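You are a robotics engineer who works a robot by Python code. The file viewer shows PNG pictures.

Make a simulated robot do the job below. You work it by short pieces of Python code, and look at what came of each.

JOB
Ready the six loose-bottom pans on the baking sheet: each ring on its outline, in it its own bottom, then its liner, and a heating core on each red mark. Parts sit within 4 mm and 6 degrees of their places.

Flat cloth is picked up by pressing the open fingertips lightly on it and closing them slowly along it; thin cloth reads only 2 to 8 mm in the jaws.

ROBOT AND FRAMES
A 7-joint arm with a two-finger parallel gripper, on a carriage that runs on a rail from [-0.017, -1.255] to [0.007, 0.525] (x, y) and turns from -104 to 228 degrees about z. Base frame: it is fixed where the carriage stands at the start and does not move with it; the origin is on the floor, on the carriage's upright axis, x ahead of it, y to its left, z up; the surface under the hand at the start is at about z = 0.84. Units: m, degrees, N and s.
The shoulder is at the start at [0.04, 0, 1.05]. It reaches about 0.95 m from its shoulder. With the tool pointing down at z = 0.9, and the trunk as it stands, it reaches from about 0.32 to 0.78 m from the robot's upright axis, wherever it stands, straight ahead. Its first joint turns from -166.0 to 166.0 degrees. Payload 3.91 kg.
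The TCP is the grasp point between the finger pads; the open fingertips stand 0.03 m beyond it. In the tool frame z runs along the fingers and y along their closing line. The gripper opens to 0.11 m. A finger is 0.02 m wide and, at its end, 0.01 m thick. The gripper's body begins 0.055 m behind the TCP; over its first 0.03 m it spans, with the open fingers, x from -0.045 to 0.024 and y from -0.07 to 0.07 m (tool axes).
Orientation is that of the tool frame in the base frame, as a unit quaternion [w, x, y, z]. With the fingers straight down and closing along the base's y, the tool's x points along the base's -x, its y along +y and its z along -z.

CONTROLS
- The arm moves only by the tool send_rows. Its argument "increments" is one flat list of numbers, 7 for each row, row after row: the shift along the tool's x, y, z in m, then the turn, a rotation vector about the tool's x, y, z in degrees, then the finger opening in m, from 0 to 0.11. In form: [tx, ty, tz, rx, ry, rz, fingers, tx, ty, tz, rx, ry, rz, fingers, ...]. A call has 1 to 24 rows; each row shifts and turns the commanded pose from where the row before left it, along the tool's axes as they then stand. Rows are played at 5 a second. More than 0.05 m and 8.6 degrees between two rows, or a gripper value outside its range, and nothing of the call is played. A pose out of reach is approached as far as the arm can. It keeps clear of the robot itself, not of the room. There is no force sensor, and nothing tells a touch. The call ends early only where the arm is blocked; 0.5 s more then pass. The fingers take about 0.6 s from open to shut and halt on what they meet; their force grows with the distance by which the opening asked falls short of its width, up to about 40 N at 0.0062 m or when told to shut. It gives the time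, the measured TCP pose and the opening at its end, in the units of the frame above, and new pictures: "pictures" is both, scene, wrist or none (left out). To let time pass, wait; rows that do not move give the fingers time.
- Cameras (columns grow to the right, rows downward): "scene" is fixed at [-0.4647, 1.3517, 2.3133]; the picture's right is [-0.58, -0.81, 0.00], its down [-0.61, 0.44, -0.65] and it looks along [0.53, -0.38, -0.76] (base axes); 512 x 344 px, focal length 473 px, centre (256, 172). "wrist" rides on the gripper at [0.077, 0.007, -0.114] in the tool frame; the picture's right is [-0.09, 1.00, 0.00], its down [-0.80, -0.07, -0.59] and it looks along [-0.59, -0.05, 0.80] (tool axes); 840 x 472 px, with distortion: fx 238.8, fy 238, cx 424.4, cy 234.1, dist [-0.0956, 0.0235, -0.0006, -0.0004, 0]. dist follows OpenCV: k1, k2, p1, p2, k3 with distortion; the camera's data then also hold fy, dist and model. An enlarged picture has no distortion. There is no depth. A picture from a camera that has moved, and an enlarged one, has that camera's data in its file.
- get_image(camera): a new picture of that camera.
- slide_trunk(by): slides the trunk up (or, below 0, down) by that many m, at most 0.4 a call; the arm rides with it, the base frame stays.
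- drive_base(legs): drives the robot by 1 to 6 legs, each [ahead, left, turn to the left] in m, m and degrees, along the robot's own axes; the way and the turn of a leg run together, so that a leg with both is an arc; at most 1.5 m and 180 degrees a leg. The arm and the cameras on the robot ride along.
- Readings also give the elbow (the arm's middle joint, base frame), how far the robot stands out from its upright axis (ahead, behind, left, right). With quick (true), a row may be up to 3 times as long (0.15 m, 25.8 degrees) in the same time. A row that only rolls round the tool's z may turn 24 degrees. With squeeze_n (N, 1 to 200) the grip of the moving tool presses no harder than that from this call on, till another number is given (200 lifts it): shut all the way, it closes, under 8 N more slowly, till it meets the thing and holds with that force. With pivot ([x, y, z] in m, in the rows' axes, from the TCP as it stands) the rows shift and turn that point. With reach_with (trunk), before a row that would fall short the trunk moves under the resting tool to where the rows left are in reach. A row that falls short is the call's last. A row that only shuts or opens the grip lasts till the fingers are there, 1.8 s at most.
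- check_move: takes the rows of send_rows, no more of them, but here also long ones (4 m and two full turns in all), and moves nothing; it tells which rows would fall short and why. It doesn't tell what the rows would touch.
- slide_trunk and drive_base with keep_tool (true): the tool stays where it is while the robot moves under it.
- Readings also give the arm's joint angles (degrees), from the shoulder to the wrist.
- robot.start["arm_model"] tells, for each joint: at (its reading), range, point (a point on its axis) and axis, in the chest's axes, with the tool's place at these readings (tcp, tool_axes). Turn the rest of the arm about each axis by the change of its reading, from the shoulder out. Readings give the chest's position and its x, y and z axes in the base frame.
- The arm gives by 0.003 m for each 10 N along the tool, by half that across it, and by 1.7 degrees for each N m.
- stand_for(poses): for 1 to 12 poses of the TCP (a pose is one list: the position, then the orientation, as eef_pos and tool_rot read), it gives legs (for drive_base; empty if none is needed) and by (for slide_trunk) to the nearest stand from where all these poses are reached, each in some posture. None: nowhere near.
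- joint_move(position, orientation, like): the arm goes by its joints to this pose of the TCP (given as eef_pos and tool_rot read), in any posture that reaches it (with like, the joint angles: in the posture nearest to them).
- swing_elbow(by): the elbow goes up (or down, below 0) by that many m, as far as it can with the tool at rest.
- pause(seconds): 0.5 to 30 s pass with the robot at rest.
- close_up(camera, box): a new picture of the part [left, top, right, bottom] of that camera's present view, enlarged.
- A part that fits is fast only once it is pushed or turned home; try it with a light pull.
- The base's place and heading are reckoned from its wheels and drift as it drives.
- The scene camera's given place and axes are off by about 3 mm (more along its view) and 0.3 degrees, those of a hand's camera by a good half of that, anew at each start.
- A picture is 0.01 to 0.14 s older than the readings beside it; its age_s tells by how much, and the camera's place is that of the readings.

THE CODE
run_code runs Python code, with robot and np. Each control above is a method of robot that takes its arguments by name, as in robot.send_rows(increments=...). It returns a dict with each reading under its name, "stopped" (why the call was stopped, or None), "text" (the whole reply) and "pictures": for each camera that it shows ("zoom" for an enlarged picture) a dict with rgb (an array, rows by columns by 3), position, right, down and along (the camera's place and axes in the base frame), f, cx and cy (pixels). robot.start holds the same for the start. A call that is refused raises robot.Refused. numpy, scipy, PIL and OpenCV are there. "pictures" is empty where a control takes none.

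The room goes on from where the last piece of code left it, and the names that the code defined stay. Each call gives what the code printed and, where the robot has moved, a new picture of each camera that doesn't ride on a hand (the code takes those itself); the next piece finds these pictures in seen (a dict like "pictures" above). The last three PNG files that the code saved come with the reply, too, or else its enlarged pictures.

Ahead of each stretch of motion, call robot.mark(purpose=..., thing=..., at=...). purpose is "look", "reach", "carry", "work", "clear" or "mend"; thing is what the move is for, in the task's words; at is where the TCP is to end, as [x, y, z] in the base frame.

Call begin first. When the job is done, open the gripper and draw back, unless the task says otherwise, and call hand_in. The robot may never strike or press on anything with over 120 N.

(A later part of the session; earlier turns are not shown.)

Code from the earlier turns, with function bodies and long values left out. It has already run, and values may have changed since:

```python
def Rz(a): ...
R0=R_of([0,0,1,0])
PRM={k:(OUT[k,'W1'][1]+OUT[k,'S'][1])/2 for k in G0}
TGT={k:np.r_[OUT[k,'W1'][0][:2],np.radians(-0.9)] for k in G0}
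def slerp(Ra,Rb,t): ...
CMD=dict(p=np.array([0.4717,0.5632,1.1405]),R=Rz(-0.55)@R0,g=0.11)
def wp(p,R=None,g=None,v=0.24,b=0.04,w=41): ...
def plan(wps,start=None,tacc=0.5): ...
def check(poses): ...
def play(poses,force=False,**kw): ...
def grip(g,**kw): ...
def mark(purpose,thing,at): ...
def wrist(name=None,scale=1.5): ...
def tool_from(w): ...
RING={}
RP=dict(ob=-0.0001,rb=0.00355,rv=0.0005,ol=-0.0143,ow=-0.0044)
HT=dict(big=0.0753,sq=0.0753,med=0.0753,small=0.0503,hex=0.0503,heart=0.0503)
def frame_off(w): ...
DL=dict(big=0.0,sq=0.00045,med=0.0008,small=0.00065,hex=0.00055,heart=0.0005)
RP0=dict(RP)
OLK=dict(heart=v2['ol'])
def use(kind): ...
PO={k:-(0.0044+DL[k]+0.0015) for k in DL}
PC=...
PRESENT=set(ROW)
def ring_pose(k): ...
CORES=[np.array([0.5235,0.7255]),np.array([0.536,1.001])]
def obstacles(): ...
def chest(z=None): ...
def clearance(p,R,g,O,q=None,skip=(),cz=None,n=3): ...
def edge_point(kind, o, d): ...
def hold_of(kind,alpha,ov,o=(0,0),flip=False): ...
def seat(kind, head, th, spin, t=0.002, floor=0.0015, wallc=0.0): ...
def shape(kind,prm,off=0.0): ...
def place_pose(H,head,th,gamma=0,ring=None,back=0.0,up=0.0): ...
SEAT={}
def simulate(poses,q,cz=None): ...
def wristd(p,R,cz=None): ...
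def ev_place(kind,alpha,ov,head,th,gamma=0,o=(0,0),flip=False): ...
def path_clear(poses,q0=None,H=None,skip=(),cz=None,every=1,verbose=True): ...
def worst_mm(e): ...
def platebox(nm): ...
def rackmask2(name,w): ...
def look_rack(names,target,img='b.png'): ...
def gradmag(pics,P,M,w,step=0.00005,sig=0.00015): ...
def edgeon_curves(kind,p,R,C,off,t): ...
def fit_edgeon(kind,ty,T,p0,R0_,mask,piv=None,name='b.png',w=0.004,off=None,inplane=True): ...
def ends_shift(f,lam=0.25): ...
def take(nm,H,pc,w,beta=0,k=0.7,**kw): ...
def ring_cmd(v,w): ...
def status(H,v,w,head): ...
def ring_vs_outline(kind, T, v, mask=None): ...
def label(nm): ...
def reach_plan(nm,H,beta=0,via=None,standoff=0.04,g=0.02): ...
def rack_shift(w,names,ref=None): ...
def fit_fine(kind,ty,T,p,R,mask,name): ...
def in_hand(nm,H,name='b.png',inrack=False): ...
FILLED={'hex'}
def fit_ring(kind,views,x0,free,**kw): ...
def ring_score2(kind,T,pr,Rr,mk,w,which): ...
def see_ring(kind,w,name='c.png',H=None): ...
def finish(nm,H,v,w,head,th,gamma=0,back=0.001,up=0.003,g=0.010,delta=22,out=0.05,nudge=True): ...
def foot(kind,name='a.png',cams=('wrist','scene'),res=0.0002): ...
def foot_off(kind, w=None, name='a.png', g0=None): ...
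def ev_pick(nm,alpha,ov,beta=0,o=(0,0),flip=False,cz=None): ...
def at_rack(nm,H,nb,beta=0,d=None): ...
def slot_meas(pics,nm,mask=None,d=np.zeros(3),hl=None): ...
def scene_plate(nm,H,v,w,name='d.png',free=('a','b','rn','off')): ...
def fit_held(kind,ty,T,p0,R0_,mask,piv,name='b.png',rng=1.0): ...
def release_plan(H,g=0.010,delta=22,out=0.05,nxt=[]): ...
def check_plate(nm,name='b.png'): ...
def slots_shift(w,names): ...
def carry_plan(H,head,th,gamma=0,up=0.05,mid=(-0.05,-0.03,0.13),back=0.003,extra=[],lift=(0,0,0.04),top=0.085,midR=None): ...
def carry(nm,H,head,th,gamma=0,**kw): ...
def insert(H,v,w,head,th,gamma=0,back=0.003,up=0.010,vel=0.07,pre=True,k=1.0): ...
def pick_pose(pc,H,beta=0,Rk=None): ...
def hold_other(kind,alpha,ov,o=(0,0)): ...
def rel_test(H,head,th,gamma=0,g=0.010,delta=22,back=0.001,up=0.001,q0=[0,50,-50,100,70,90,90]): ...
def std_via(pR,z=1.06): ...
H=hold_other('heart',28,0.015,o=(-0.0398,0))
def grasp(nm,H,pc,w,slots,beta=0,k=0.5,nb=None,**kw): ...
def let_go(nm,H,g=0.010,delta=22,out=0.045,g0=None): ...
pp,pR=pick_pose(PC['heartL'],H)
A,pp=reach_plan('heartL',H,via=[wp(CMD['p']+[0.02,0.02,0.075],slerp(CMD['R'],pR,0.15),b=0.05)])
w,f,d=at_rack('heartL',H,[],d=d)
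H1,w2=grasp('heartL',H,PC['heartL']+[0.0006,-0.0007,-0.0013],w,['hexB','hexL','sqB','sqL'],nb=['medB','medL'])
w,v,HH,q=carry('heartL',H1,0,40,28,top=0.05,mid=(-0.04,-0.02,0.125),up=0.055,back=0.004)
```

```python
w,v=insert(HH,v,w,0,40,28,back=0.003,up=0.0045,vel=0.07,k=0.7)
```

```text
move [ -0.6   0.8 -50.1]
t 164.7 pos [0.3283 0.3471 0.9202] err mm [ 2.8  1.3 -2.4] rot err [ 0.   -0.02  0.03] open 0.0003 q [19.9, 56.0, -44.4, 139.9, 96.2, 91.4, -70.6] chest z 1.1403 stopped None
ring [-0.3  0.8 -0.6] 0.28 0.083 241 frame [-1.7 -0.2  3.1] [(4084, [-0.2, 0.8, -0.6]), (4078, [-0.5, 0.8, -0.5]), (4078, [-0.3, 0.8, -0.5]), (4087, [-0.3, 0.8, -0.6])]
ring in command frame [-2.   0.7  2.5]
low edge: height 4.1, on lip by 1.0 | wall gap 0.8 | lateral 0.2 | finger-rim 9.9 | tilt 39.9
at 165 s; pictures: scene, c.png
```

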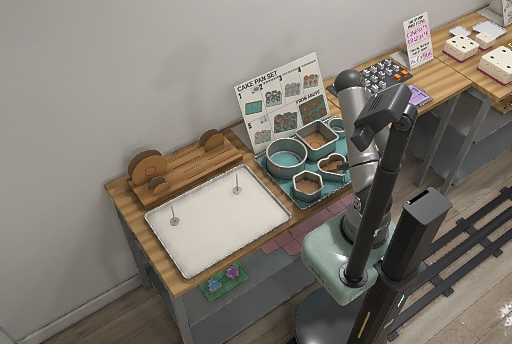

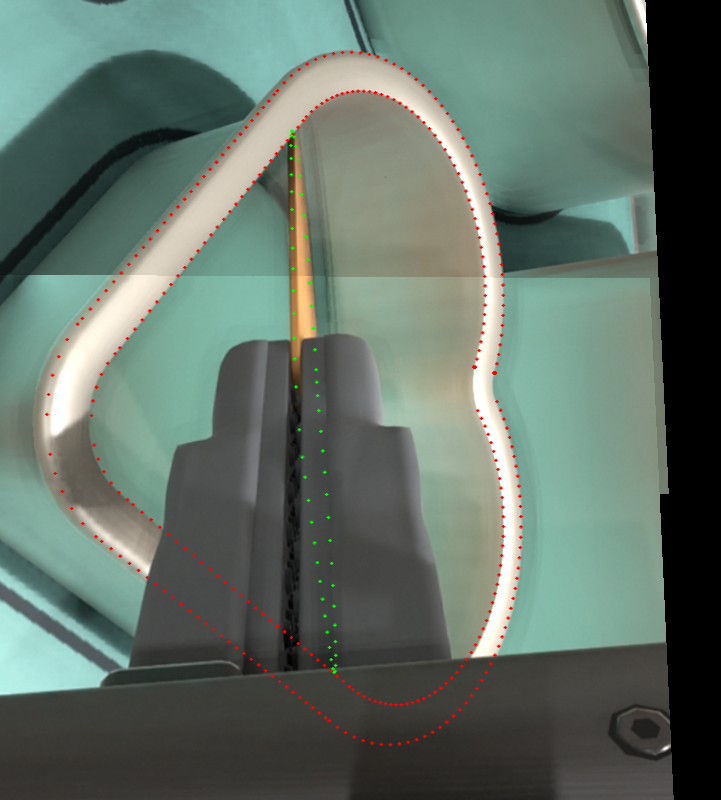

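```python
r=let_go('heartL',HH,0.0105,25,g0=0.007)
w,v,d=foot_off('heart')
print(d)
```

```text
rows 7 ik err 0.0 q end [  6.  47. -60. 135.  77.  79. -39.] q min [  5.  47. -60. 135.  77.  77. -69.] max [ 19.  55. -46. 140.  95.  90. -39.] max step 8.0
   [((5.9, 3), ('tip-', 'ring heart')), ((11.9, 0), ('fin-', 'ring heart')), ((20.9, 4), ('tip+', 'ring heart')), ((27.8, 0), ('fin+', 'ring heart')), ((34.0, 3), ('tip-', 'table')), ((42.2, 3), ('motor', 'ring med')), ((67.4, 6), ('tip+', 'ring med'))]
t 167.1 pos [0.3149 0.325  0.9584] err mm [ 0.5  0.1 -2. ] rot err [ 0.23 -0.22 -0.34] open 0.0107 q [5.8, 47.7, -59.8, 135.2, 77.0, 79.1, -38.9] chest z 1.1388 stopped None
ring [ 0.1  1.2 -0.6] 0.08 0.149 276 frame [-0.6 -0.1  1.8] [(4080, [0.1, 1.2, -0.6]), (3801, [-0.5, 0.8, 0.2]), (4081, [0.1, 1.2, -0.6]), (4081, [0.1, 1.2, -0.6])]
vs outline (array([2.2, 2.6]), 42) turn -0.32
scene ring vs TGT [1.7 1.3] 0.23 264
ring [ 0.1  1.2 -0.6] 0.08 0.149 277 frame [-0.6 -0.1  1.8] [(4064, [0.1, 1.1, -0.6]), (3780, [-0.5, 0.8, 0.2]), (4044, [0.1, 1.2, -0.6]), (4065, [0.1, 1.2, -0.6])]
sheet [-0.16  0.22 -0.28] 0.07 med 0.07 [('big', 23), ('sq', 2), ('hex', 55), ('heart', 48)]
heart vs sheet [2.34 2.63] z -0.3 vs own outline (array([0.00218619, 0.0026428 ]), 40)
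[0.00233587 0.00263287]
at 167 s; pictures: scene, b.png
```

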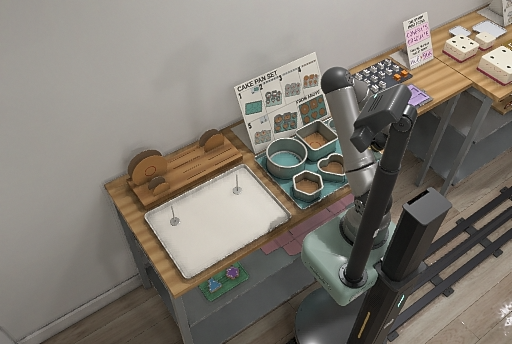

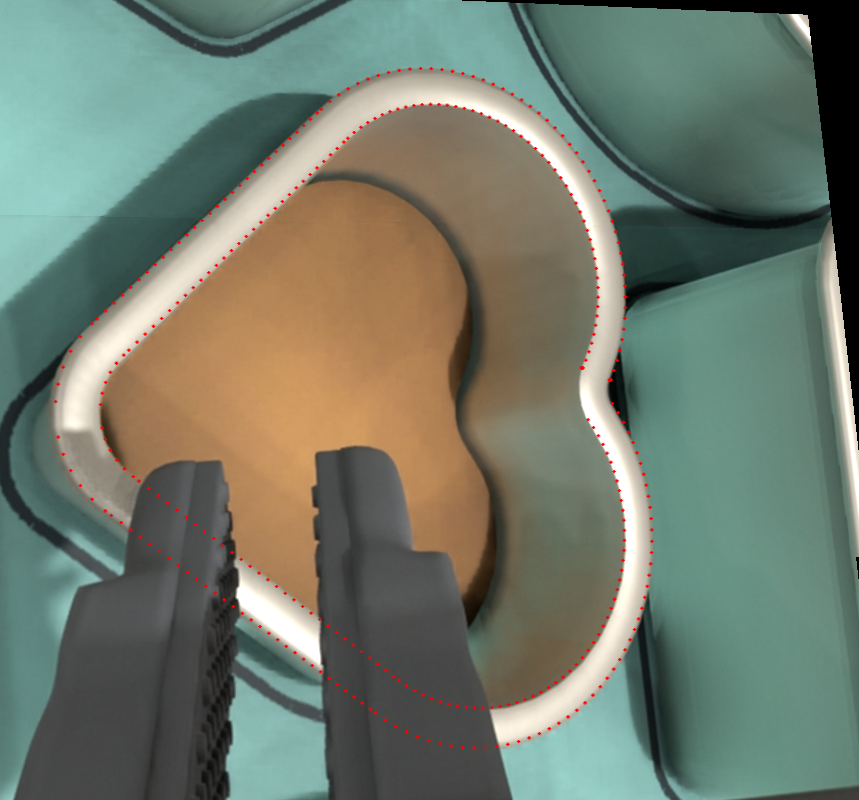

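```python
import inspect
print(CMD); print({k:(v_ if not isinstance(v_,dict) else {a:b for a,b in v_.items() if np.size(b)<10}) for k,v_ in RING.items()})
print(v.keys() if isinstance(v,dict) else type(v))
print(CORES, FILLED)
```

```text
{'p': array([0.31435808, 0.32491313, 0.96043643]), 'R': array([[-0.17557617,  0.90650097,  0.38396485],
       [ 0.88754388, -0.02299985,  0.46014874],
       [ 0.42595641,  0.4215768 , -0.80052116]]), 'g': 0.0105}
{'big': array([ 0.52222308,  0.48346773, -0.01570796]), 'sq': array([ 0.52837295,  0.31852551, -0.01470796]), 'small': array([ 0.53754741,  0.18450121, -0.01570796]), 'hex': array([ 0.36380714,  0.50064927, -0.01570796]), 'heart': array([ 0.36900917,  0.35573675, -0.02268928]), 'med': array([ 0.36683935,  0.20868445, -0.01570796])}
dict_keys(['x', 'y', 'z', 'rx', 'ry', 'rz', 'H', 'ob', 'rb', 'rv', 'ol', 'ow', 'p', 'R', 'med', 'n', 'obs', 'score'])
[array([0.5235, 0.7255]), array([0.536, 1.001])] {'sq', 'heart', 'hex'}
at 167 s; pictures: none, as the robot has not moved
```

```python
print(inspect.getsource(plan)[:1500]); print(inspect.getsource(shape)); print(RP, RP0, DL, TGT['heart'], PRM['heart'], PO)
use('heart')
P,N=shape('heart',PRM['heart'],-0.001-DL['heart'])
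for i in range(0,len(P),max(1,len(P)//40)): print(i,(P[i]*1000).round(1),round(np.degrees(np.arctan2(N[i][1],N[i][0]))))
print(v['p'],np.degrees(v['rz']), frame_off(w))
```

```text
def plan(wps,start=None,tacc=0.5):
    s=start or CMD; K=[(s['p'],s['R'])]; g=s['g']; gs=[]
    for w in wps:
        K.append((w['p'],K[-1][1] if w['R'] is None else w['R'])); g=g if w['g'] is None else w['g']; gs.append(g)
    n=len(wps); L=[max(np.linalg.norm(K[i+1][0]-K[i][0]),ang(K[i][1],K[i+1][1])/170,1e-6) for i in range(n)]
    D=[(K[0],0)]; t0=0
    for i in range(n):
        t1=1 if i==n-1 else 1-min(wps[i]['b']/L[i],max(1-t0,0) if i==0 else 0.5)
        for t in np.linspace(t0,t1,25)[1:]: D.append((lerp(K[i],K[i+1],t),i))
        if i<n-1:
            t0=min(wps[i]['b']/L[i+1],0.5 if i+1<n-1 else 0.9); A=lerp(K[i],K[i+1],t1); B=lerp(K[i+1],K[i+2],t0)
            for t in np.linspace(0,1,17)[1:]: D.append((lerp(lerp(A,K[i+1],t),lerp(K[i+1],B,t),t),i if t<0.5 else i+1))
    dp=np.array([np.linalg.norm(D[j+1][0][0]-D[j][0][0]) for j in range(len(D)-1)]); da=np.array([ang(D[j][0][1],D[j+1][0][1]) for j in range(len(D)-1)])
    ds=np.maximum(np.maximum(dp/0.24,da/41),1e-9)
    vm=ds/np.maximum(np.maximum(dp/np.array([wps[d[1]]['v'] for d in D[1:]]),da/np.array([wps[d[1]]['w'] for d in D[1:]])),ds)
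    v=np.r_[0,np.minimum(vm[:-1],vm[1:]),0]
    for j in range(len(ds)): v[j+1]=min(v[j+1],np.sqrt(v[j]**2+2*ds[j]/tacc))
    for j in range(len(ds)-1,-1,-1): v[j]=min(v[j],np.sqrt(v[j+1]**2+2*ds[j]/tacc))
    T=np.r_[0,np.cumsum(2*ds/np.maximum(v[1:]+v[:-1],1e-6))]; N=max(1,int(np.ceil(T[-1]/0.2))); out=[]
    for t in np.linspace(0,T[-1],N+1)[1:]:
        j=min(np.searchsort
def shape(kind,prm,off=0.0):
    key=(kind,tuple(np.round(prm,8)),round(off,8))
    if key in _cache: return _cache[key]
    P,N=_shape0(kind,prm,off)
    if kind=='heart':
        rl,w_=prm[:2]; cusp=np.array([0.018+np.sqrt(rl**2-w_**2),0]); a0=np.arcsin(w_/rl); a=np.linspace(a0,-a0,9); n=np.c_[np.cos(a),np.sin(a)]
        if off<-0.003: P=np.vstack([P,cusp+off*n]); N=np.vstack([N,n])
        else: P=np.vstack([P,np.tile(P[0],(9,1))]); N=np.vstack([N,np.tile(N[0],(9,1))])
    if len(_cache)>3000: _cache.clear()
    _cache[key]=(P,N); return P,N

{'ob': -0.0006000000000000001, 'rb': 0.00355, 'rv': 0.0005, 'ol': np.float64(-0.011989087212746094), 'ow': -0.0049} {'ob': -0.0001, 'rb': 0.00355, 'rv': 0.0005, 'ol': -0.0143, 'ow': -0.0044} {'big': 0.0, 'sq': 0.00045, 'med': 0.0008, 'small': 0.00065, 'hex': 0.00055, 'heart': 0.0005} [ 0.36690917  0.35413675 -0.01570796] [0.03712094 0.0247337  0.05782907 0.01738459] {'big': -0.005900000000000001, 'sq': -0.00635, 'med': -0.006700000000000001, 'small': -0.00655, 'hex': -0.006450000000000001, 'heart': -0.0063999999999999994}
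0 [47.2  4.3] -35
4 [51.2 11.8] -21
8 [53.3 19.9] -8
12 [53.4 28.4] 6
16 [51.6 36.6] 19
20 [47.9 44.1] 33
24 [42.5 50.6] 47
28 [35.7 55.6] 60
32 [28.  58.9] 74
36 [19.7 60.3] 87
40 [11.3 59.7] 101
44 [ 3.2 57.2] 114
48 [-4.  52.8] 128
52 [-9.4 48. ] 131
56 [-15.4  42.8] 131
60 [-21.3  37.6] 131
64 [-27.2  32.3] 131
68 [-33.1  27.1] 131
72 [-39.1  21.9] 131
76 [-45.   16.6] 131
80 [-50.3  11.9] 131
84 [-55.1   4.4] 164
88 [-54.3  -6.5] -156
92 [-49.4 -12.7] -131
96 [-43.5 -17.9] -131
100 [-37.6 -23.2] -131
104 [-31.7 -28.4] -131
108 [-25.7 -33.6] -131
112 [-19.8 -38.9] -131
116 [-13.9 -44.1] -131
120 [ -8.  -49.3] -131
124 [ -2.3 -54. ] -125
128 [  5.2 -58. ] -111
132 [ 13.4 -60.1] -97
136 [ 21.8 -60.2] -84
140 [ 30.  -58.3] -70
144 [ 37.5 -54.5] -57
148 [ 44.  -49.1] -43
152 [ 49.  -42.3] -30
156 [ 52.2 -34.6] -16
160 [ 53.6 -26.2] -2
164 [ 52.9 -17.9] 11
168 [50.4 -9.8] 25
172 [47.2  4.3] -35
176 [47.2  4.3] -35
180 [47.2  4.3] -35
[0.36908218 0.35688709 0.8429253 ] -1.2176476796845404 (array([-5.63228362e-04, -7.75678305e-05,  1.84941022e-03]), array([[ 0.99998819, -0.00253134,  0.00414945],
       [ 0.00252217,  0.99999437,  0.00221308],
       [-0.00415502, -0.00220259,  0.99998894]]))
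at 167 s; pictures: none, as the robot has not moved
```

```python
RING['heart']=np.r_[v['p'][:2],v['rz']]
check_plate('heartL','a.png')
rp,rR=ring_pose('heart')
loc=np.array([-0.0282,-0.0326,0.0]); yaw=-41+np.degrees(v['rz'])
pR_=Rz(yaw)@R0; pp_=rp+rR@loc+[0,0,HT['heart']+0.008]+frame_off(w)[0]*[1,1,0.5]
A=plan([wp(pp_+[0,0,0.04],pR_,g=0.019,b=0.01)])
path_clear(A); print(check(A), pp_, wristd(pp_,pR_))
print(clearance(pp_,pR_,0.019,obstacles(),n=6))
```

```text
ring [-0.   0.  -0.6] 0.01 0.138 279 frame [-0.6 -0.1  1.8] [(4069, [-0.0, 0.0, -0.6]), (4070, [-0.0, 0.0, -0.6]), (3744, [-0.6, -0.4, 0.3]), (4069, [-0.0, 0.0, -0.6])]
vs outline (array([2.2, 2.7]), 39) turn -0.31
scene ring vs TGT [1.7 1.2] 0.23 266
rows 10 ik err 0.0 q end [-23.  50. -69. 134.  70.  50. -55.] q min [-23.  47. -69. 134.  70.  50. -55.] max [  5.  50. -61. 135.  76.  78. -39.] max step 4.0
   [((19.1, 9), ('tip+', 'ring heart')), ((19.5, 9), ('tip-', 'ring heart')), ((41.9, 9), ('tip-', 'ring med')), ((46.4, 9), ('fin-', 'ring med')), ((48.4, 9), ('fin+', 'ring heart')), ((48.5, 9), ('fin-', 'ring heart')), ((58.4, 4), ('tip-', 'table'))]
every row is in reach [0.33963256 0.32481615 0.90242471] 0.3581279558199484
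[(np.float64(4.7), 'tip+', 'ring heart'), (np.float64(6.3), 'tip-', 'ring heart'), (np.float64(10.3), 'fin+', 'ring heart'), (np.float64(11.1), 'fin-', 'ring heart'), (np.float64(14.4), 'tip+', 'table'), (np.float64(14.4), 'tip-', 'table')]
at 167 s; pictures: scene, a.png
```

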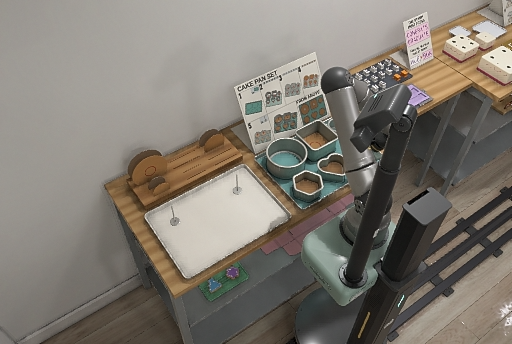

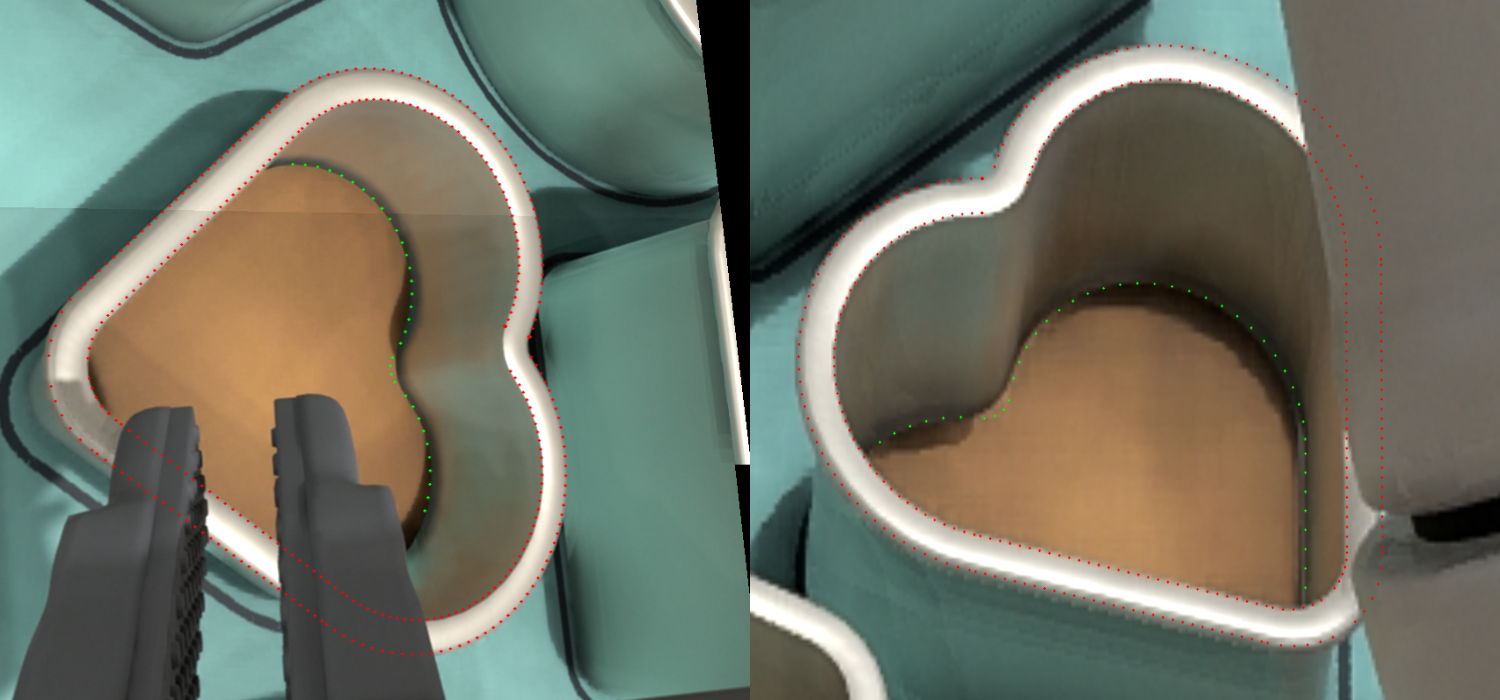

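```python
mark('mend','heart ring',pp_)
play(plan([wp(pp_+[0,0,0.036],pR_,g=0.019,b=0.01),wp(pp_,v=0.08)]))
w,v,d=foot_off('heart')
p,R=tool_from(w); print('rim in tool',(R.T@(v['p']+v['R']@(loc+[0,0,HT['heart']])-p)*1000).round(1), 'wall normal in tool',R.T@v['R']@[np.cos(np.radians(-131)),np.sin(np.radians(-131)),0])
```

```text
t 169.8 pos [0.3399 0.3259 0.9008] err mm [ 0.3  1.1 -1.6] rot err [0.04 0.11 0.02] open 0.0185 q [-18.7, 54.5, -61.9, 134.4, 78.5, 47.3, -60.3] chest z 1.1386 stopped None
ring [-1.2 -1.1  0.5] 0.42 0.093 186 frame [ 1.4 -0.5  1. ] [(3091, [-1.2, -1.1, 0.5]), (2468, [-0.4, -0.3, -0.9]), (3091, [-1.2, -1.1, 0.5]), (2639, [0.4, -0.5, -1.2])]
sheet [-1.19 -0.28  0.15] 0.05 med 0.1 [('big', 21), ('sq', 0), ('hex', 22), ('heart', 41), ('med', 13)]
heart vs sheet [2.19 1.99] z 0.4 vs own outline (array([0.00255933, 0.00132979]), 38)
rim in tool [-2.  -0.7  7.4] wall normal in tool [-0.00739042 -0.99997029 -0.00219208]
at 170 s; pictures: scene, b.png
```

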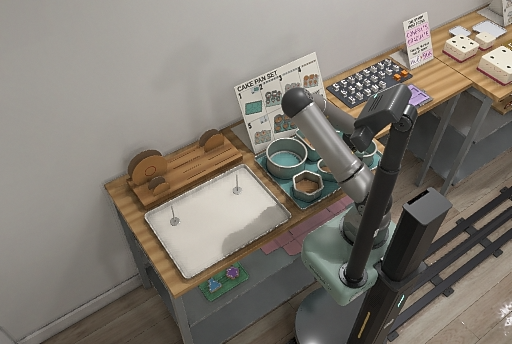

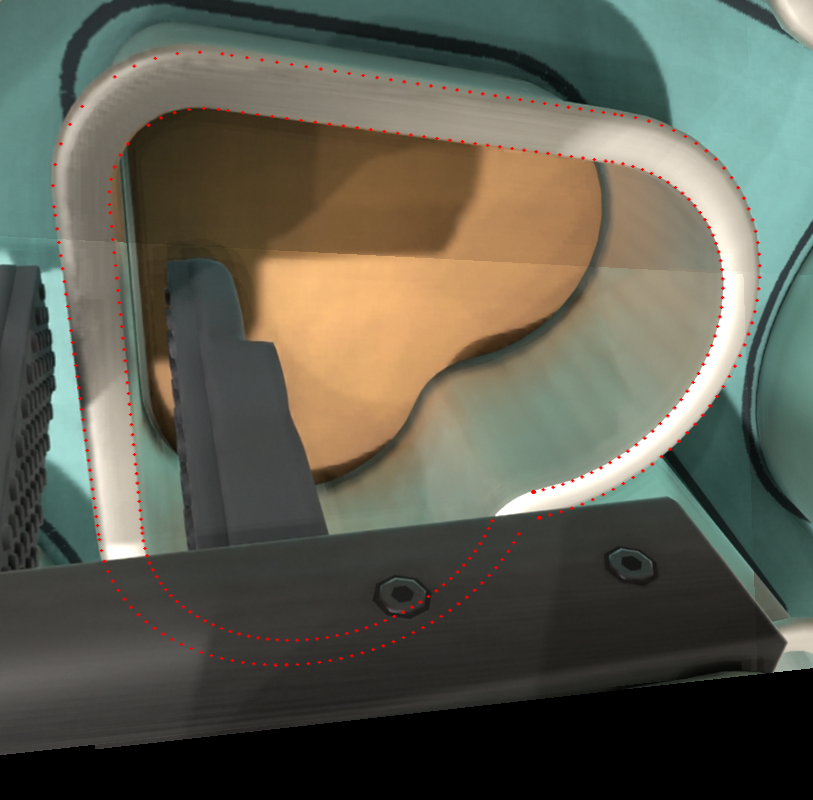

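```python
RING['heart']=np.r_[v['p'][:2],v['rz']]
grip(0.0)
w,v,d=foot_off('heart')
RING['heart']=np.r_[v['p'][:2],v['rz']]
tp=CMD['p']-np.r_[d,0]*1.05
mark('mend','heart ring',tp)
play([(CMD['p']*0.5+tp*0.5,CMD['R'],0.0),(tp,CMD['R'],0.0)])
RING['heart'][:2]-=d
w,v,d=foot_off('heart')
print('turn',np.degrees(v['rz']-TGT['heart'][2]))
```

```text
t 170.4 pos [0.3398 0.3256 0.901 ] err mm [ 0.2  0.8 -1.4] rot err [ 0.39 -0.27  0.02] open 0.007 q [-18.5, 54.4, -61.8, 134.4, 78.6, 47.4, -60.5] chest z 1.1386 stopped None
ring [0.3 0.3 0.4] 0.41 0.087 147 frame [ 1.5 -0.3  1. ] [(2206, [0.9, 1.2, -0.9]), (2345, [0.3, 0.3, 0.4]), (2029, [-0.6, 0.6, 0.7]), (2345, [0.3, 0.3, 0.4])]
sheet [-1.25  0.2  -0.07] 0.2 med 0.12 [('big', 24), ('sq', 0), ('hex', 23), ('heart', 45), ('med', 11)]
heart vs sheet [2.57 2.06] z 0.4 vs own outline (array([0.00234038, 0.00187515]), 31)
t 171.1 pos [0.3362 0.3256 0.9007] err mm [-0.7  2.9 -1.7] rot err [ 0.45 -0.42  0.02] open 0.007 q [-17.8, 54.3, -61.7, 134.7, 78.9, 47.4, -61.5] chest z 1.1387 stopped None
ring [1.3 0.7 0.1] -0.04 0.084 149 frame [ 0.  -1.   1.7] [(2427, [1.3, 0.7, 0.1]), (2460, [2.7, 1.3, -1.5]), (2427, [1.3, 0.7, 0.1]), (2426, [1.3, 0.7, 0.1])]
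sheet [ 0.14 -0.09 -0.23] 0.2 med 0.11 [('big', 24), ('sq', 0), ('hex', 24), ('heart', 26), ('med', 10)]
heart vs sheet [-0.08  0.99] z 0.3 vs own outline None
turn 0.46758917362535457
at 171 s; pictures: scene, b.png
```

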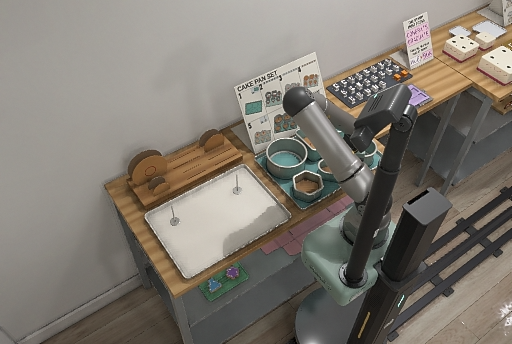

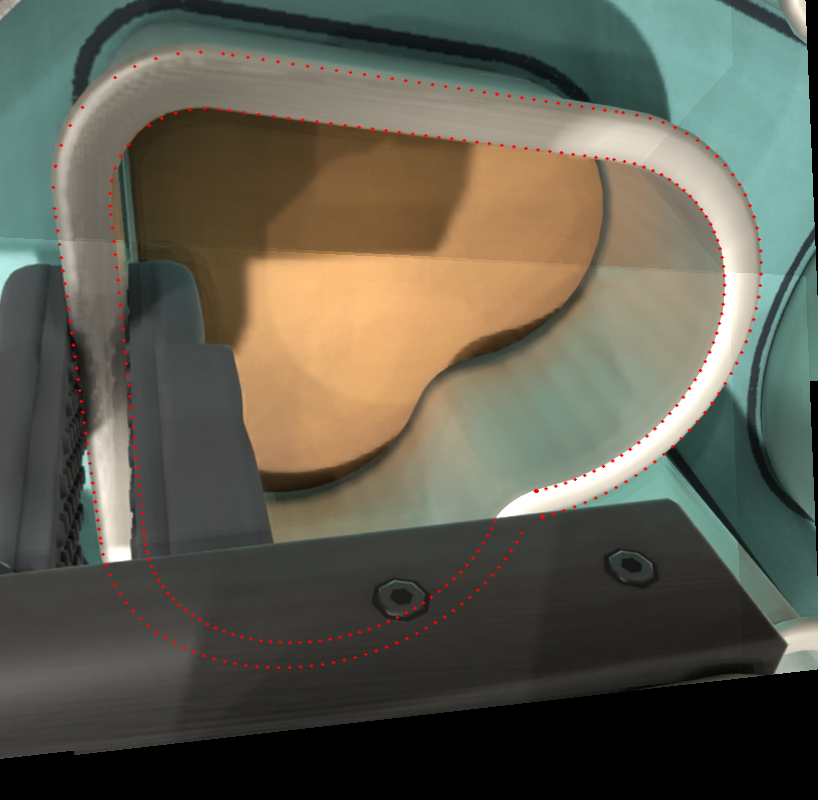

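```python
RING['heart']=np.r_[v['p'][:2],v['rz']]
mark('clear','heart ring',CMD['p']+[0,0,0.06])
grip(0.016)
w,v,d=foot_off('heart')
RING['heart']=np.r_[TGT['heart'][:2]+d,v['rz']]
O=obstacles()
print(PRM,PC)
for a in (8,12,16):
    ev_pick('medB',a,0.012,3)
```

```text
t 171.7 pos [0.3352 0.3249 0.8995] err mm [-1.7  2.2 -2.9] rot err [ 0.07 -0.15 -0.09] open 0.0159 q [-18.0, 54.5, -61.6, 134.7, 78.9, 47.1, -61.4] chest z 1.1386 stopped None
ring [-0.4  1.2  0.9] -0.0 0.096 186 frame [ 1.  -1.6  1.9] [(3082, [-0.4, 1.2, 0.9]), (3084, [-0.4, 1.2, 0.9]), (3084, [-0.4, 1.2, 0.9]), (2609, [1.0, 1.7, -0.6])]
sheet [-0.22  1.13  0.55] 0.19 med 0.1 [('big', 24), ('sq', 0), ('hex', 24), ('heart', 24), ('med', 11)]
heart vs sheet [-0.12  0.92] z 0.4 vs own outline (array([0.00130048, 0.00229876]), 24)
{'big': array([0.08065193]), 'sq': array([0.06841988, 0.0178407 ]), 'small': array([0.04323214]), 'hex': array([0.05448424, 0.01855604]), 'heart': array([0.03712094, 0.0247337 , 0.05782907, 0.01738459]), 'med': array([0.05601006])} {'smallL': array([0.664     , 0.9807    , 0.88498214]), 'smallB': array([0.7042    , 0.9807    , 0.88498214]), 'bigL': array([0.7444    , 0.9807    , 0.92305193]), 'bigB': array([0.7846    , 0.9807    , 0.92305193]), 'hexB': array([0.663061  , 0.8242    , 0.89633424]), 'hexL': array([0.703261  , 0.8242    , 0.89633424]), 'sqB': array([0.743461  , 0.8242    , 0.91036988]), 'sqL': array([0.783661  , 0.8242    , 0.91036988]), 'heartL': array([0.662242  , 0.6877    , 0.89701665]), 'heartB': array([0.702442  , 0.6877    , 0.89701665]), 'medL': array([0.742642  , 0.6877    , 0.89761006]), 'medB': array([0.782842  , 0.6877    , 0.89761006])}
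medB a 8 b 3 tcp [0.782 0.678 0.964] wrist [0.771 0.65  1.167] d 0.7351 lifted 0.7372 hover 0.7346 [-19.  77. -41.  29.  49.  78.  88.] 0.0 [(19.8, 'tip-', 'medL'), (21.8, 'fin-', 'medL'), (37.4, 'body', 'wall')]
medB a 12 b 3 tcp [0.782 0.674 0.963] wrist [0.771 0.631 1.164] d 0.7321 lifted 0.7341 hover 0.7312 [-18.  76. -39.  32.  51.  77.  86.] 0.0 [(19.8, 'tip-', 'medL'), (21.8, 'fin-', 'medL'), (37.4, 'body', 'wall')]
medB a 16 b 3 tcp [0.782 0.669 0.962] wrist [0.771 0.613 1.159] d 0.7296 lifted 0.7314 hover 0.7284 [-17.  75. -37.  34.  54.  76.  83.] 0.0 [(19.8, 'tip-', 'medL'), (21.7, 'fin-', 'medL'), (30.7, 'forearm', 'card')]
at 172 s; pictures: scene, b.png
```

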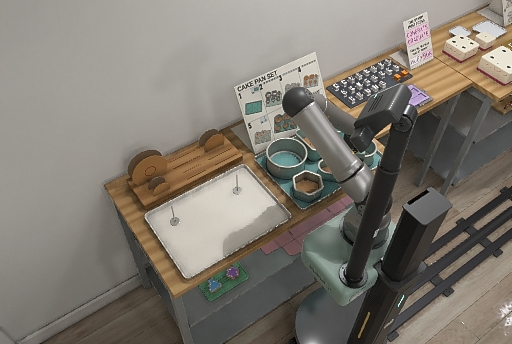

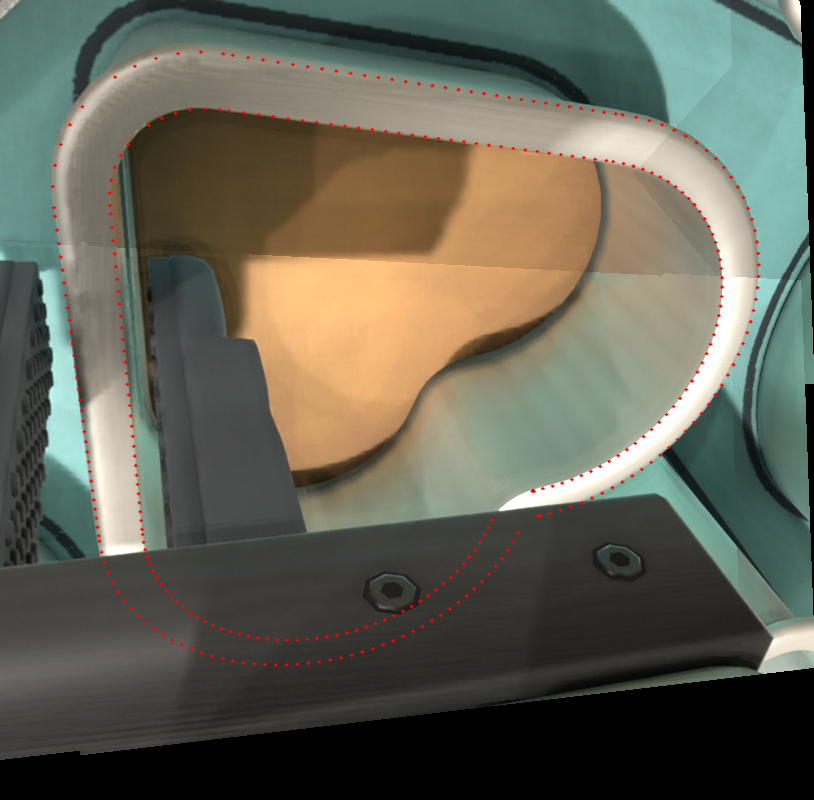

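```python
print(OLK, HT)
for ov in (0.009,0.012):
  for th in (44,45,46,47):
    H=hold_of('med',12,ov)
    p,R=place_pose(H,90,th,0,back=0.0,up=0.0005)
    lip=[v_[2] for kk,v_ in SEAT.items() if kk[:3]==('med',90,th)][0]
    print(ov,th,round(lip*1000,1),[[(float(a),b) for a,b,c in clearance(p,R,g,O,n=2)] for g in (0.001,0.0045)])
for head in (90,60,45,20,0):
    for Hf in (hold_of,hold_other):
        H=Hf('med',12,0.010); p,R=place_pose(H,head,45)
        print(Hf.__name__,head,p.round(3),'wd',round(wristd(p,R),3),'camdir',R[:,0].round(2),[(float(a),b,c) for a,b,c in clearance(p,R,0.005,O,n=4)])
```

```text
{'heart': np.float64(-0.011989087212746094)} {'big': 0.0753, 'sq': 0.0753, 'med': 0.0753, 'small': 0.05, 'hex': 0.05, 'heart': 0.05}
0.009 44 1.6 [[(-0.5, 'fin+'), (2.4, 'tip+')], [(-0.9, 'fin+'), (0.7, 'tip+')]]
0.009 45 1.0 [[(0.2, 'fin+'), (4.0, 'tip+')], [(0.2, 'fin+'), (2.2, 'tip+')]]
0.009 46 0.6 [[(1.7, 'fin+'), (5.7, 'tip+')], [(0.7, 'fin+'), (4.0, 'tip+')]]
0.009 47 -0.0 [[(3.3, 'fin+'), (7.3, 'tip+')], [(2.1, 'fin+'), (5.6, 'tip+')]]
0.012 44 1.6 [[(-2.2, 'fin+'), (2.4, 'tip+')], [(-3.5, 'fin+'), (0.8, 'tip+')]]
0.012 45 1.0 [[(-0.6, 'fin+'), (4.0, 'tip+')], [(-2.3, 'fin+'), (2.2, 'tip+')]]
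0.012 46 0.6 [[(1.0, 'fin+'), (5.7, 'tip+')], [(-0.6, 'fin+'), (4.0, 'tip+')]]
0.012 47 -0.0 [[(2.6, 'fin+'), (7.3, 'tip+')], [(0.9, 'fin+'), (5.6, 'tip+')]]
hold_of 90 [0.366 0.167 0.93 ] wd 0.6 camdir [ 1.   -0.02  0.  ] [(-1.2, 'fin+', 'ring med'), (1.7, 'tip+', 'ring med'), (16.4, 'tip-', 'ring med'), (16.6, 'fin-', 'ring med')]
hold_other 90 [0.366 0.167 0.93 ] wd 0.6 camdir [-1.    0.02 -0.  ] [(-1.2, 'fin-', 'ring med'), (1.6, 'tip-', 'ring med'), (16.5, 'tip+', 'ring med'), (16.6, 'fin+', 'ring med')]
hold_of 60 [0.346 0.173 0.93 ] wd 0.533 camdir [ 0.86 -0.51 -0.  ] [(-1.2, 'fin+', 'ring med'), (1.6, 'tip+', 'ring med'), (16.5, 'tip-', 'ring med'), (16.6, 'fin-', 'ring med')]
hold_other 60 [0.346 0.173 0.93 ] wd 0.533 camdir [-0.86  0.51  0.  ] [(-1.2, 'fin-', 'ring med'), (1.7, 'tip-', 'ring med'), (16.4, 'tip+', 'ring med'), (16.6, 'fin+', 'ring med')]
hold_of 45 [0.337 0.18  0.93 ] wd 0.491 camdir [ 0.7  -0.72  0.  ] [(-1.2, 'fin+', 'ring med'), (1.7, 'tip+', 'ring med'), (16.5, 'tip-', 'ring med'), (16.6, 'fin-', 'ring med')]
hold_other 45 [0.337 0.18  0.93 ] wd 0.49 camdir [-0.7   0.72 -0.  ] [(-1.2, 'fin-', 'ring med'), (1.6, 'tip-', 'ring med'), (16.5, 'tip+', 'ring med'), (16.6, 'fin+', 'ring med')]
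hold_of 20 [0.328 0.195 0.93 ] wd 0.412 camdir [ 0.33 -0.94  0.  ] [(-1.2, 'fin+', 'ring med'), (1.7, 'tip+', 'ring med'), (16.5, 'tip-', 'ring med'), (16.6, 'fin-', 'ring med')]
hold_other 20 [0.328 0.195 0.93 ] wd 0.412 camdir [-0.33  0.94 -0.  ] [(-1.2, 'fin-', 'ring med'), (1.7, 'tip-', 'ring med'), (16.5, 'tip+', 'ring med'), (16.6, 'fin+', 'ring med')]
hold_of 0 [0.326 0.209 0.93 ] wd 0.35 camdir [-0.02 -1.   -0.  ] [(-1.2, 'fin+', 'ring med'), (1.7, 'tip+', 'ring med'), (16.5, 'tip-', 'ring med'), (16.6, 'fin-', 'ring med')]
hold_other 0 [0.326 0.209 0.93 ] wd 0.35 camdir [ 0.02  1.   -0.  ] [(-1.2, 'fin-', 'ring med'), (1.7, 'tip-', 'ring med'), (16.5, 'tip+', 'ring med'), (16.6, 'fin+', 'ring med')]
at 172 s; pictures: none, as the robot has not moved
```

```python
nm='medB'; H=hold_other('med',12,0.008); beta=3
pp,pR=pick_pose(PC[nm],H,beta); print(pp.round(3),pR.round(2),wristd(pp,pR),wristd(pp+[-0.005,0,0.04],pR))
p0=CMD['p']
via=[wp(p0+[0,0,0.05],v=0.1,b=0.012),wp(p0+[0.04,0.04,0.13],slerp(CMD['R'],pR,0.15),g=0.016,b=0.05),wp([0.60,0.58,1.075],slerp(CMD['R'],pR,0.8),b=0.08)]
A,pp=reach_plan(nm,H,beta,via=via,g=0.016)
Q=path_clear(A); print(check(A))
for head in (0,15,30): rel_test(H,head,45,0,g=0.009,delta=22,back=0,up=0.0005,q0=[0,50,-50,120,70,90,-50])
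```

```text
[0.781 0.673 0.967] [[-0.    1.    0.05]
 [ 0.98 -0.01  0.21]
 [ 0.21  0.05 -0.98]] 0.7320031117648452 0.7297460426180081
rows 18 ik err 0.0 q end [-23.  78. -68.  33.  78.  87.  82.] q min [-49.  47. -83.  33.  57.  48. -59.] max [-19.  78. -64. 135.  78.  87.  82.] max step 14.0
   [((2.7, 0), ('tip+', 'ring heart')), ((5.3, 0), ('tip-', 'ring heart')), ((17.7, 0), ('fin+', 'ring heart')), ((18.4, 0), ('fin-', 'ring heart')), ((23.6, 0), ('tip+', 'table')), ((23.6, 0), ('tip-', 'table')), ((32.9, 17), ('tip+', 'medB'))]
every row is in reach
med head 0 th 45 lip 1.0 wd [np.float64(0.349), np.float64(0.37)] incl 67 [(-1.4, 'fin-', 'ring med', 0), (0.1, 'tip-', 'ring med', 0), (18.8, 'tip+', 'ring med', 0)]
med head 15 th 45 lip 1.0 wd [np.float64(0.395), np.float64(0.402)] incl 67 [(-1.4, 'fin-', 'ring med', 0), (0.1, 'tip-', 'ring med', 0), (18.8, 'tip+', 'ring med', 0)]
med head 30 th 45 lip 1.0 wd [np.float64(0.444), np.float64(0.436)] incl 67 [(-1.4, 'fin-', 'ring med', 0), (0.2, 'tip-', 'ring med', 0), (18.8, 'tip+', 'ring med', 0)]
at 172 s; pictures: scene
```

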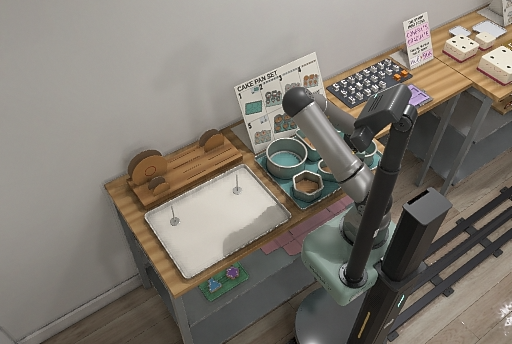

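```python
mark('reach',label(nm),pp)
play(A)
w=wrist(); d=slots_shift(w,['hexB','hexL','sqB','sqL'])
w,f,d=at_rack(nm,H,[],d=d)
```

```text
t 175.7 pos [0.7771 0.6642 1.0072] err mm [-2.3 -0.4  0.8] rot err [0.01 0.05 0.16] open 0.0159 q [-24.0, 77.8, -67.8, 35.6, 77.4, 86.5, 80.4] chest z 1.1402 stopped None
[('hexB', -1, [2.3, -43.9]), ('hexL', -1, [1.9, -43.9]), ('sqB', -1, [1.4, -63.9]), ('sqL', -1, [1.0, -63.7])]
slots [ 1.29  0.25 -1.84] 0.55
edge-on [ 2.2   0.27 -1.84] [0.   0.16 0.01] [(np.float64(0.05), 88), (np.float64(0.45), 55)] 0.024 146 with ends [ 2.2   0.54 -1.17] frame [ 2.4 -0.4  1.2]
at 176 s; pictures: scene, a.png, b.png
```

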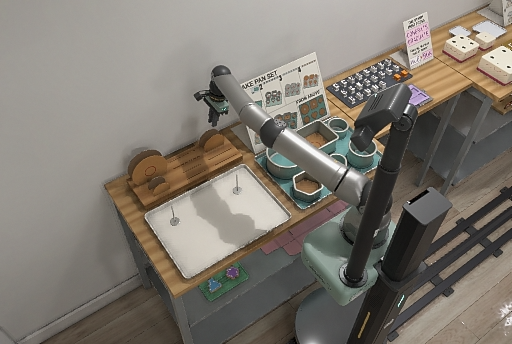

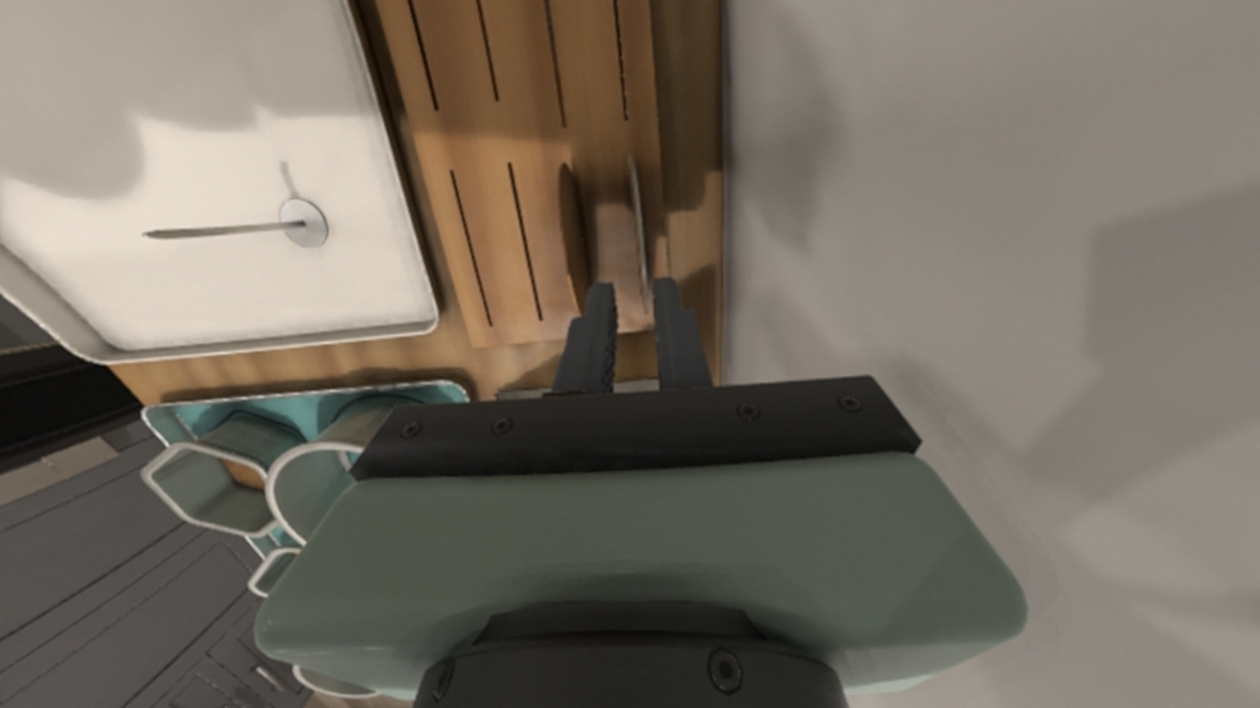

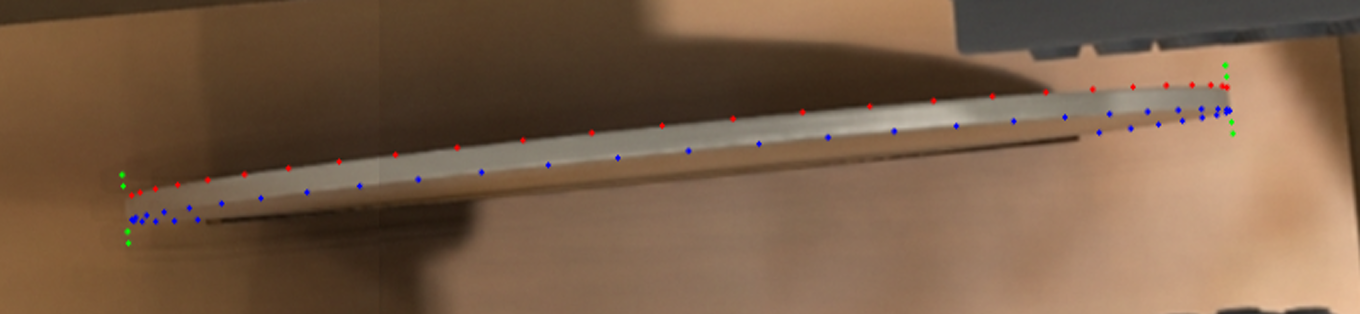

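```python
H1,w2=grasp(nm,H,PC[nm]+[0.0022,0.0004,-0.0014],w,['hexB','hexL','sqB','sqL'],beta=beta,k=0.5)
print(H1['ov'],H1['p'])
PRESENT.discard(nm)
head,th=15,45
C_=carry_plan(H1,head,th,0,up=0.080,back=0.002,lift=(-0.003,0,0.04),mid=(-0.07,-0.03,0.13),top=0.04)
Q=path_clear(C_,H=H1); print(check(C_))
```

```text
[('hexB', -1, [2.3, -43.9]), ('hexL', -1, [1.9, -43.9]), ('sqB', -1, [1.5, -63.9]), ('sqL', -1, [1.0, -63.7])]
slots [ 1.33  0.23 -1.76] 0.53
t 177.2 pos [0.7834 0.6752 0.9672] err mm [-1.5  2.1  0.7] rot err [ 0.17 -0.11  0.15] open 0.0159 q [-22.1, 81.7, -65.9, 30.4, 77.4, 83.7, 83.0] chest z 1.1402 stopped None
t 177.8 pos [0.7833 0.6752 0.9671] err mm [-1.6  2.1  0.6] rot err [0.18 0.07 0.  ] open 0.0009 q [-22.0, 81.7, -65.8, 30.1, 77.4, 84.0, 83.2] chest z 1.1402 stopped None
[('hexB', -1, [-0.1, -43.9]), ('hexL', -1, [-0.1, -43.9]), ('sqB', -1, [-0.2, -64.1]), ('sqL', -1, [-0.1, -64.0])]
slots [-0.07 -0.29  0.12] 0.3
in tool [-2.2  0.1 -0.2]
0.008200464062607597 [-0.00222112  0.          0.07110905]
rows 22 ik err 0.0 q end [ 16.  47. -64. 129.  91.  86. -61.] q min [-45.  39. -81.  29.  71.  66. -61.] max [ 16.  81. -64. 132.  91.  88.  84.] max step 13.0
   [((0.8, 1), ('plate', 'rack')), ((3.7, 5), ('plate', 'medL')), ((12.8, 21), ('plate', 'ring med')), ((33.1, 0), ('tip-', 'medL')), ((34.9, 0), ('body', 'wall')), ((37.7, 7), ('plate', 'card')), ((38.6, 0), ('fin-', 'medL'))]
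every row is in reach
at 178 s; pictures: scene, 1180_zoom.png, 1181_zoom.png, 1182_zoom.png
```

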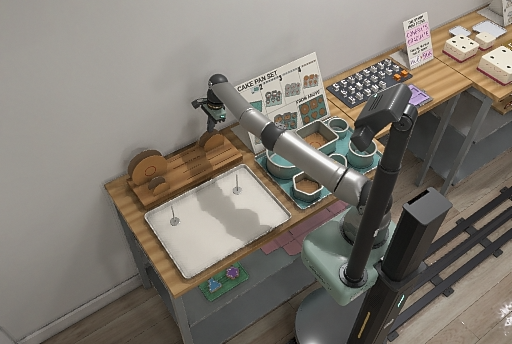

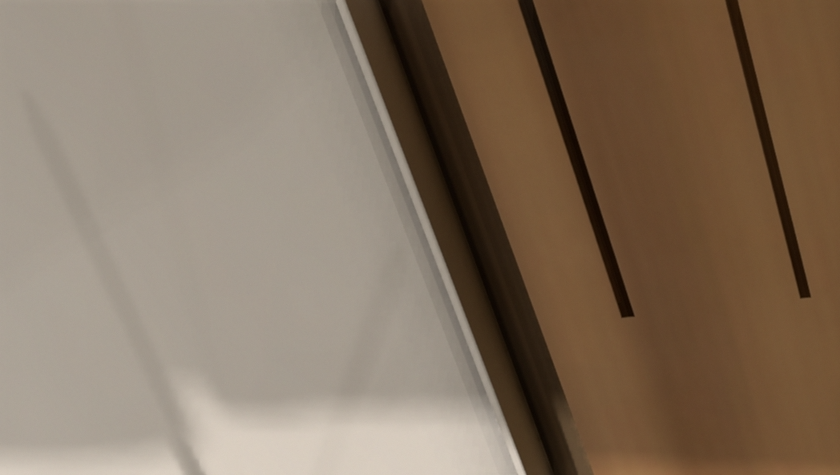

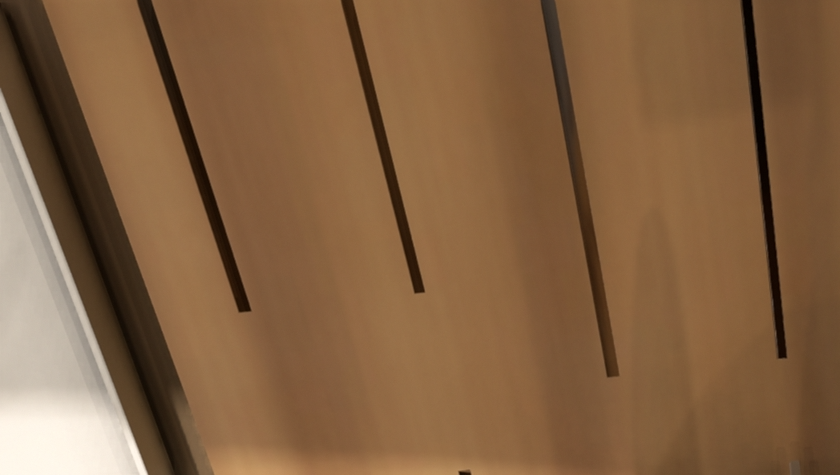

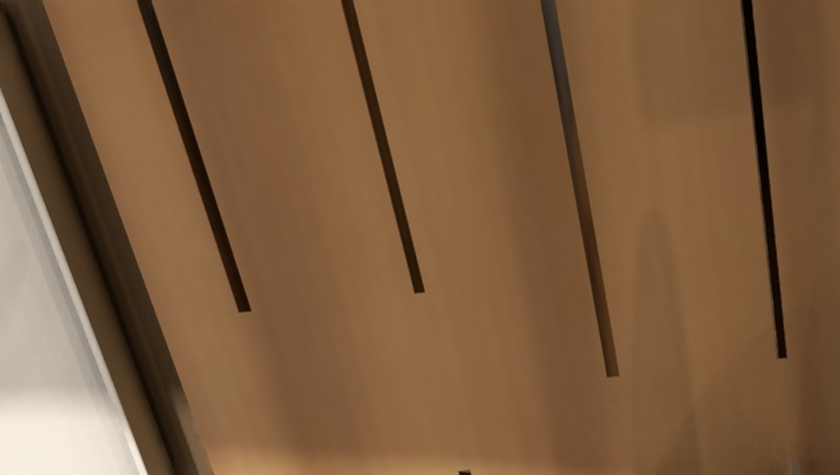

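```python
pp=CMD['p']; tp,tR=place_pose(H1,head,th)
ex=[wp([0.60,0.56,1.12],slerp(CMD['R'],tR,0.45),b=0.08)]
kw=dict(up=0.080,back=0.002,lift=(-0.003,0,0.04),mid=(-0.025,-0.005,0.14),top=0.04,extra=ex)
C_=carry_plan(H1,head,th,0,**kw)
Q=path_clear(C_,H=H1); print(check(C_)); print([round(wristd(p,R),3) for p,R,_ in C_[:9]])
```

```text
rows 23 ik err 0.0 q end [ 17.  47. -63. 129.  91.  85. -61.] q min [-54.  35. -85.  29.  72.  62. -61.] max [ 17.  81. -63. 134.  91.  91.  84.] max step 19.0
   [((0.8, 1), ('plate', 'rack')), ((12.8, 22), ('plate', 'ring med')), ((30.7, 5), ('plate', 'medL')), ((33.1, 0), ('tip-', 'medL')), ((34.9, 0), ('body', 'wall')), ((38.6, 0), ('fin-', 'medL')), ((43.1, 0), ('tip+', 'medL'))]
every row is in reach
[np.float64(0.735), np.float64(0.735), np.float64(0.735), np.float64(0.734), np.float64(0.732), np.float64(0.727), np.float64(0.696), np.float64(0.644), np.float64(0.591)]
at 178 s; pictures: scene
```

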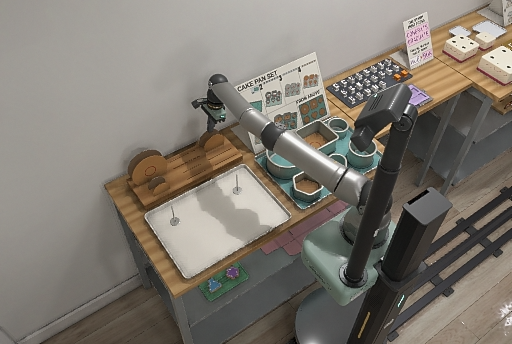

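```python
w,v,HH,q=carry(nm,H1,head,th,0,**kw)
```

```text
rows 23 ik err 0.0 q end [ 17.  47. -63. 129.  91.  85. -61.] q min [-54.  35. -85.  29.  72.  62. -61.] max [ 17.  81. -63. 134.  91.  91.  84.] max step 19.0
   [((0.8, 1), ('plate', 'rack')), ((12.8, 22), ('plate', 'ring med')), ((30.7, 5), ('plate', 'medL')), ((33.1, 0), ('tip-', 'medL')), ((34.9, 0), ('body', 'wall')), ((38.6, 0), ('fin-', 'medL')), ((43.1, 0), ('tip+', 'medL'))]
t 182.9 pos [0.3232 0.2013 1.0091] err mm [ 0.1  1.3 -1.7] rot err [0.35 0.03 0.12] open 0.0005 q [15.8, 48.9, -65.4, 128.7, 91.9, 87.1, -61.0] chest z 1.1406 stopped None
in hand: tilt [ 0.14 -0.   -0.02] shift [0.28 0.01 0.04] [(0.3, 19), None] 0.045 122
ring [-0.8  0.2  0.2] 0.0 0.096 340 frame [0.7 0.3 2.6] [(5653, [-0.8, 0.2, 0.2]), (5653, [-0.8, 0.2, 0.2]), (5653, [-0.8, 0.2, 0.2]), (5653, [-0.8, 0.2, 0.2])]
scene: ring shift [-0.9 -2.   0. ] 0.41 42 plate tool x -4.9 z 6.3 spin -0.38 size -5.25 0.31 20
at 183 s; pictures: scene, b.png, c.png, a.png
```

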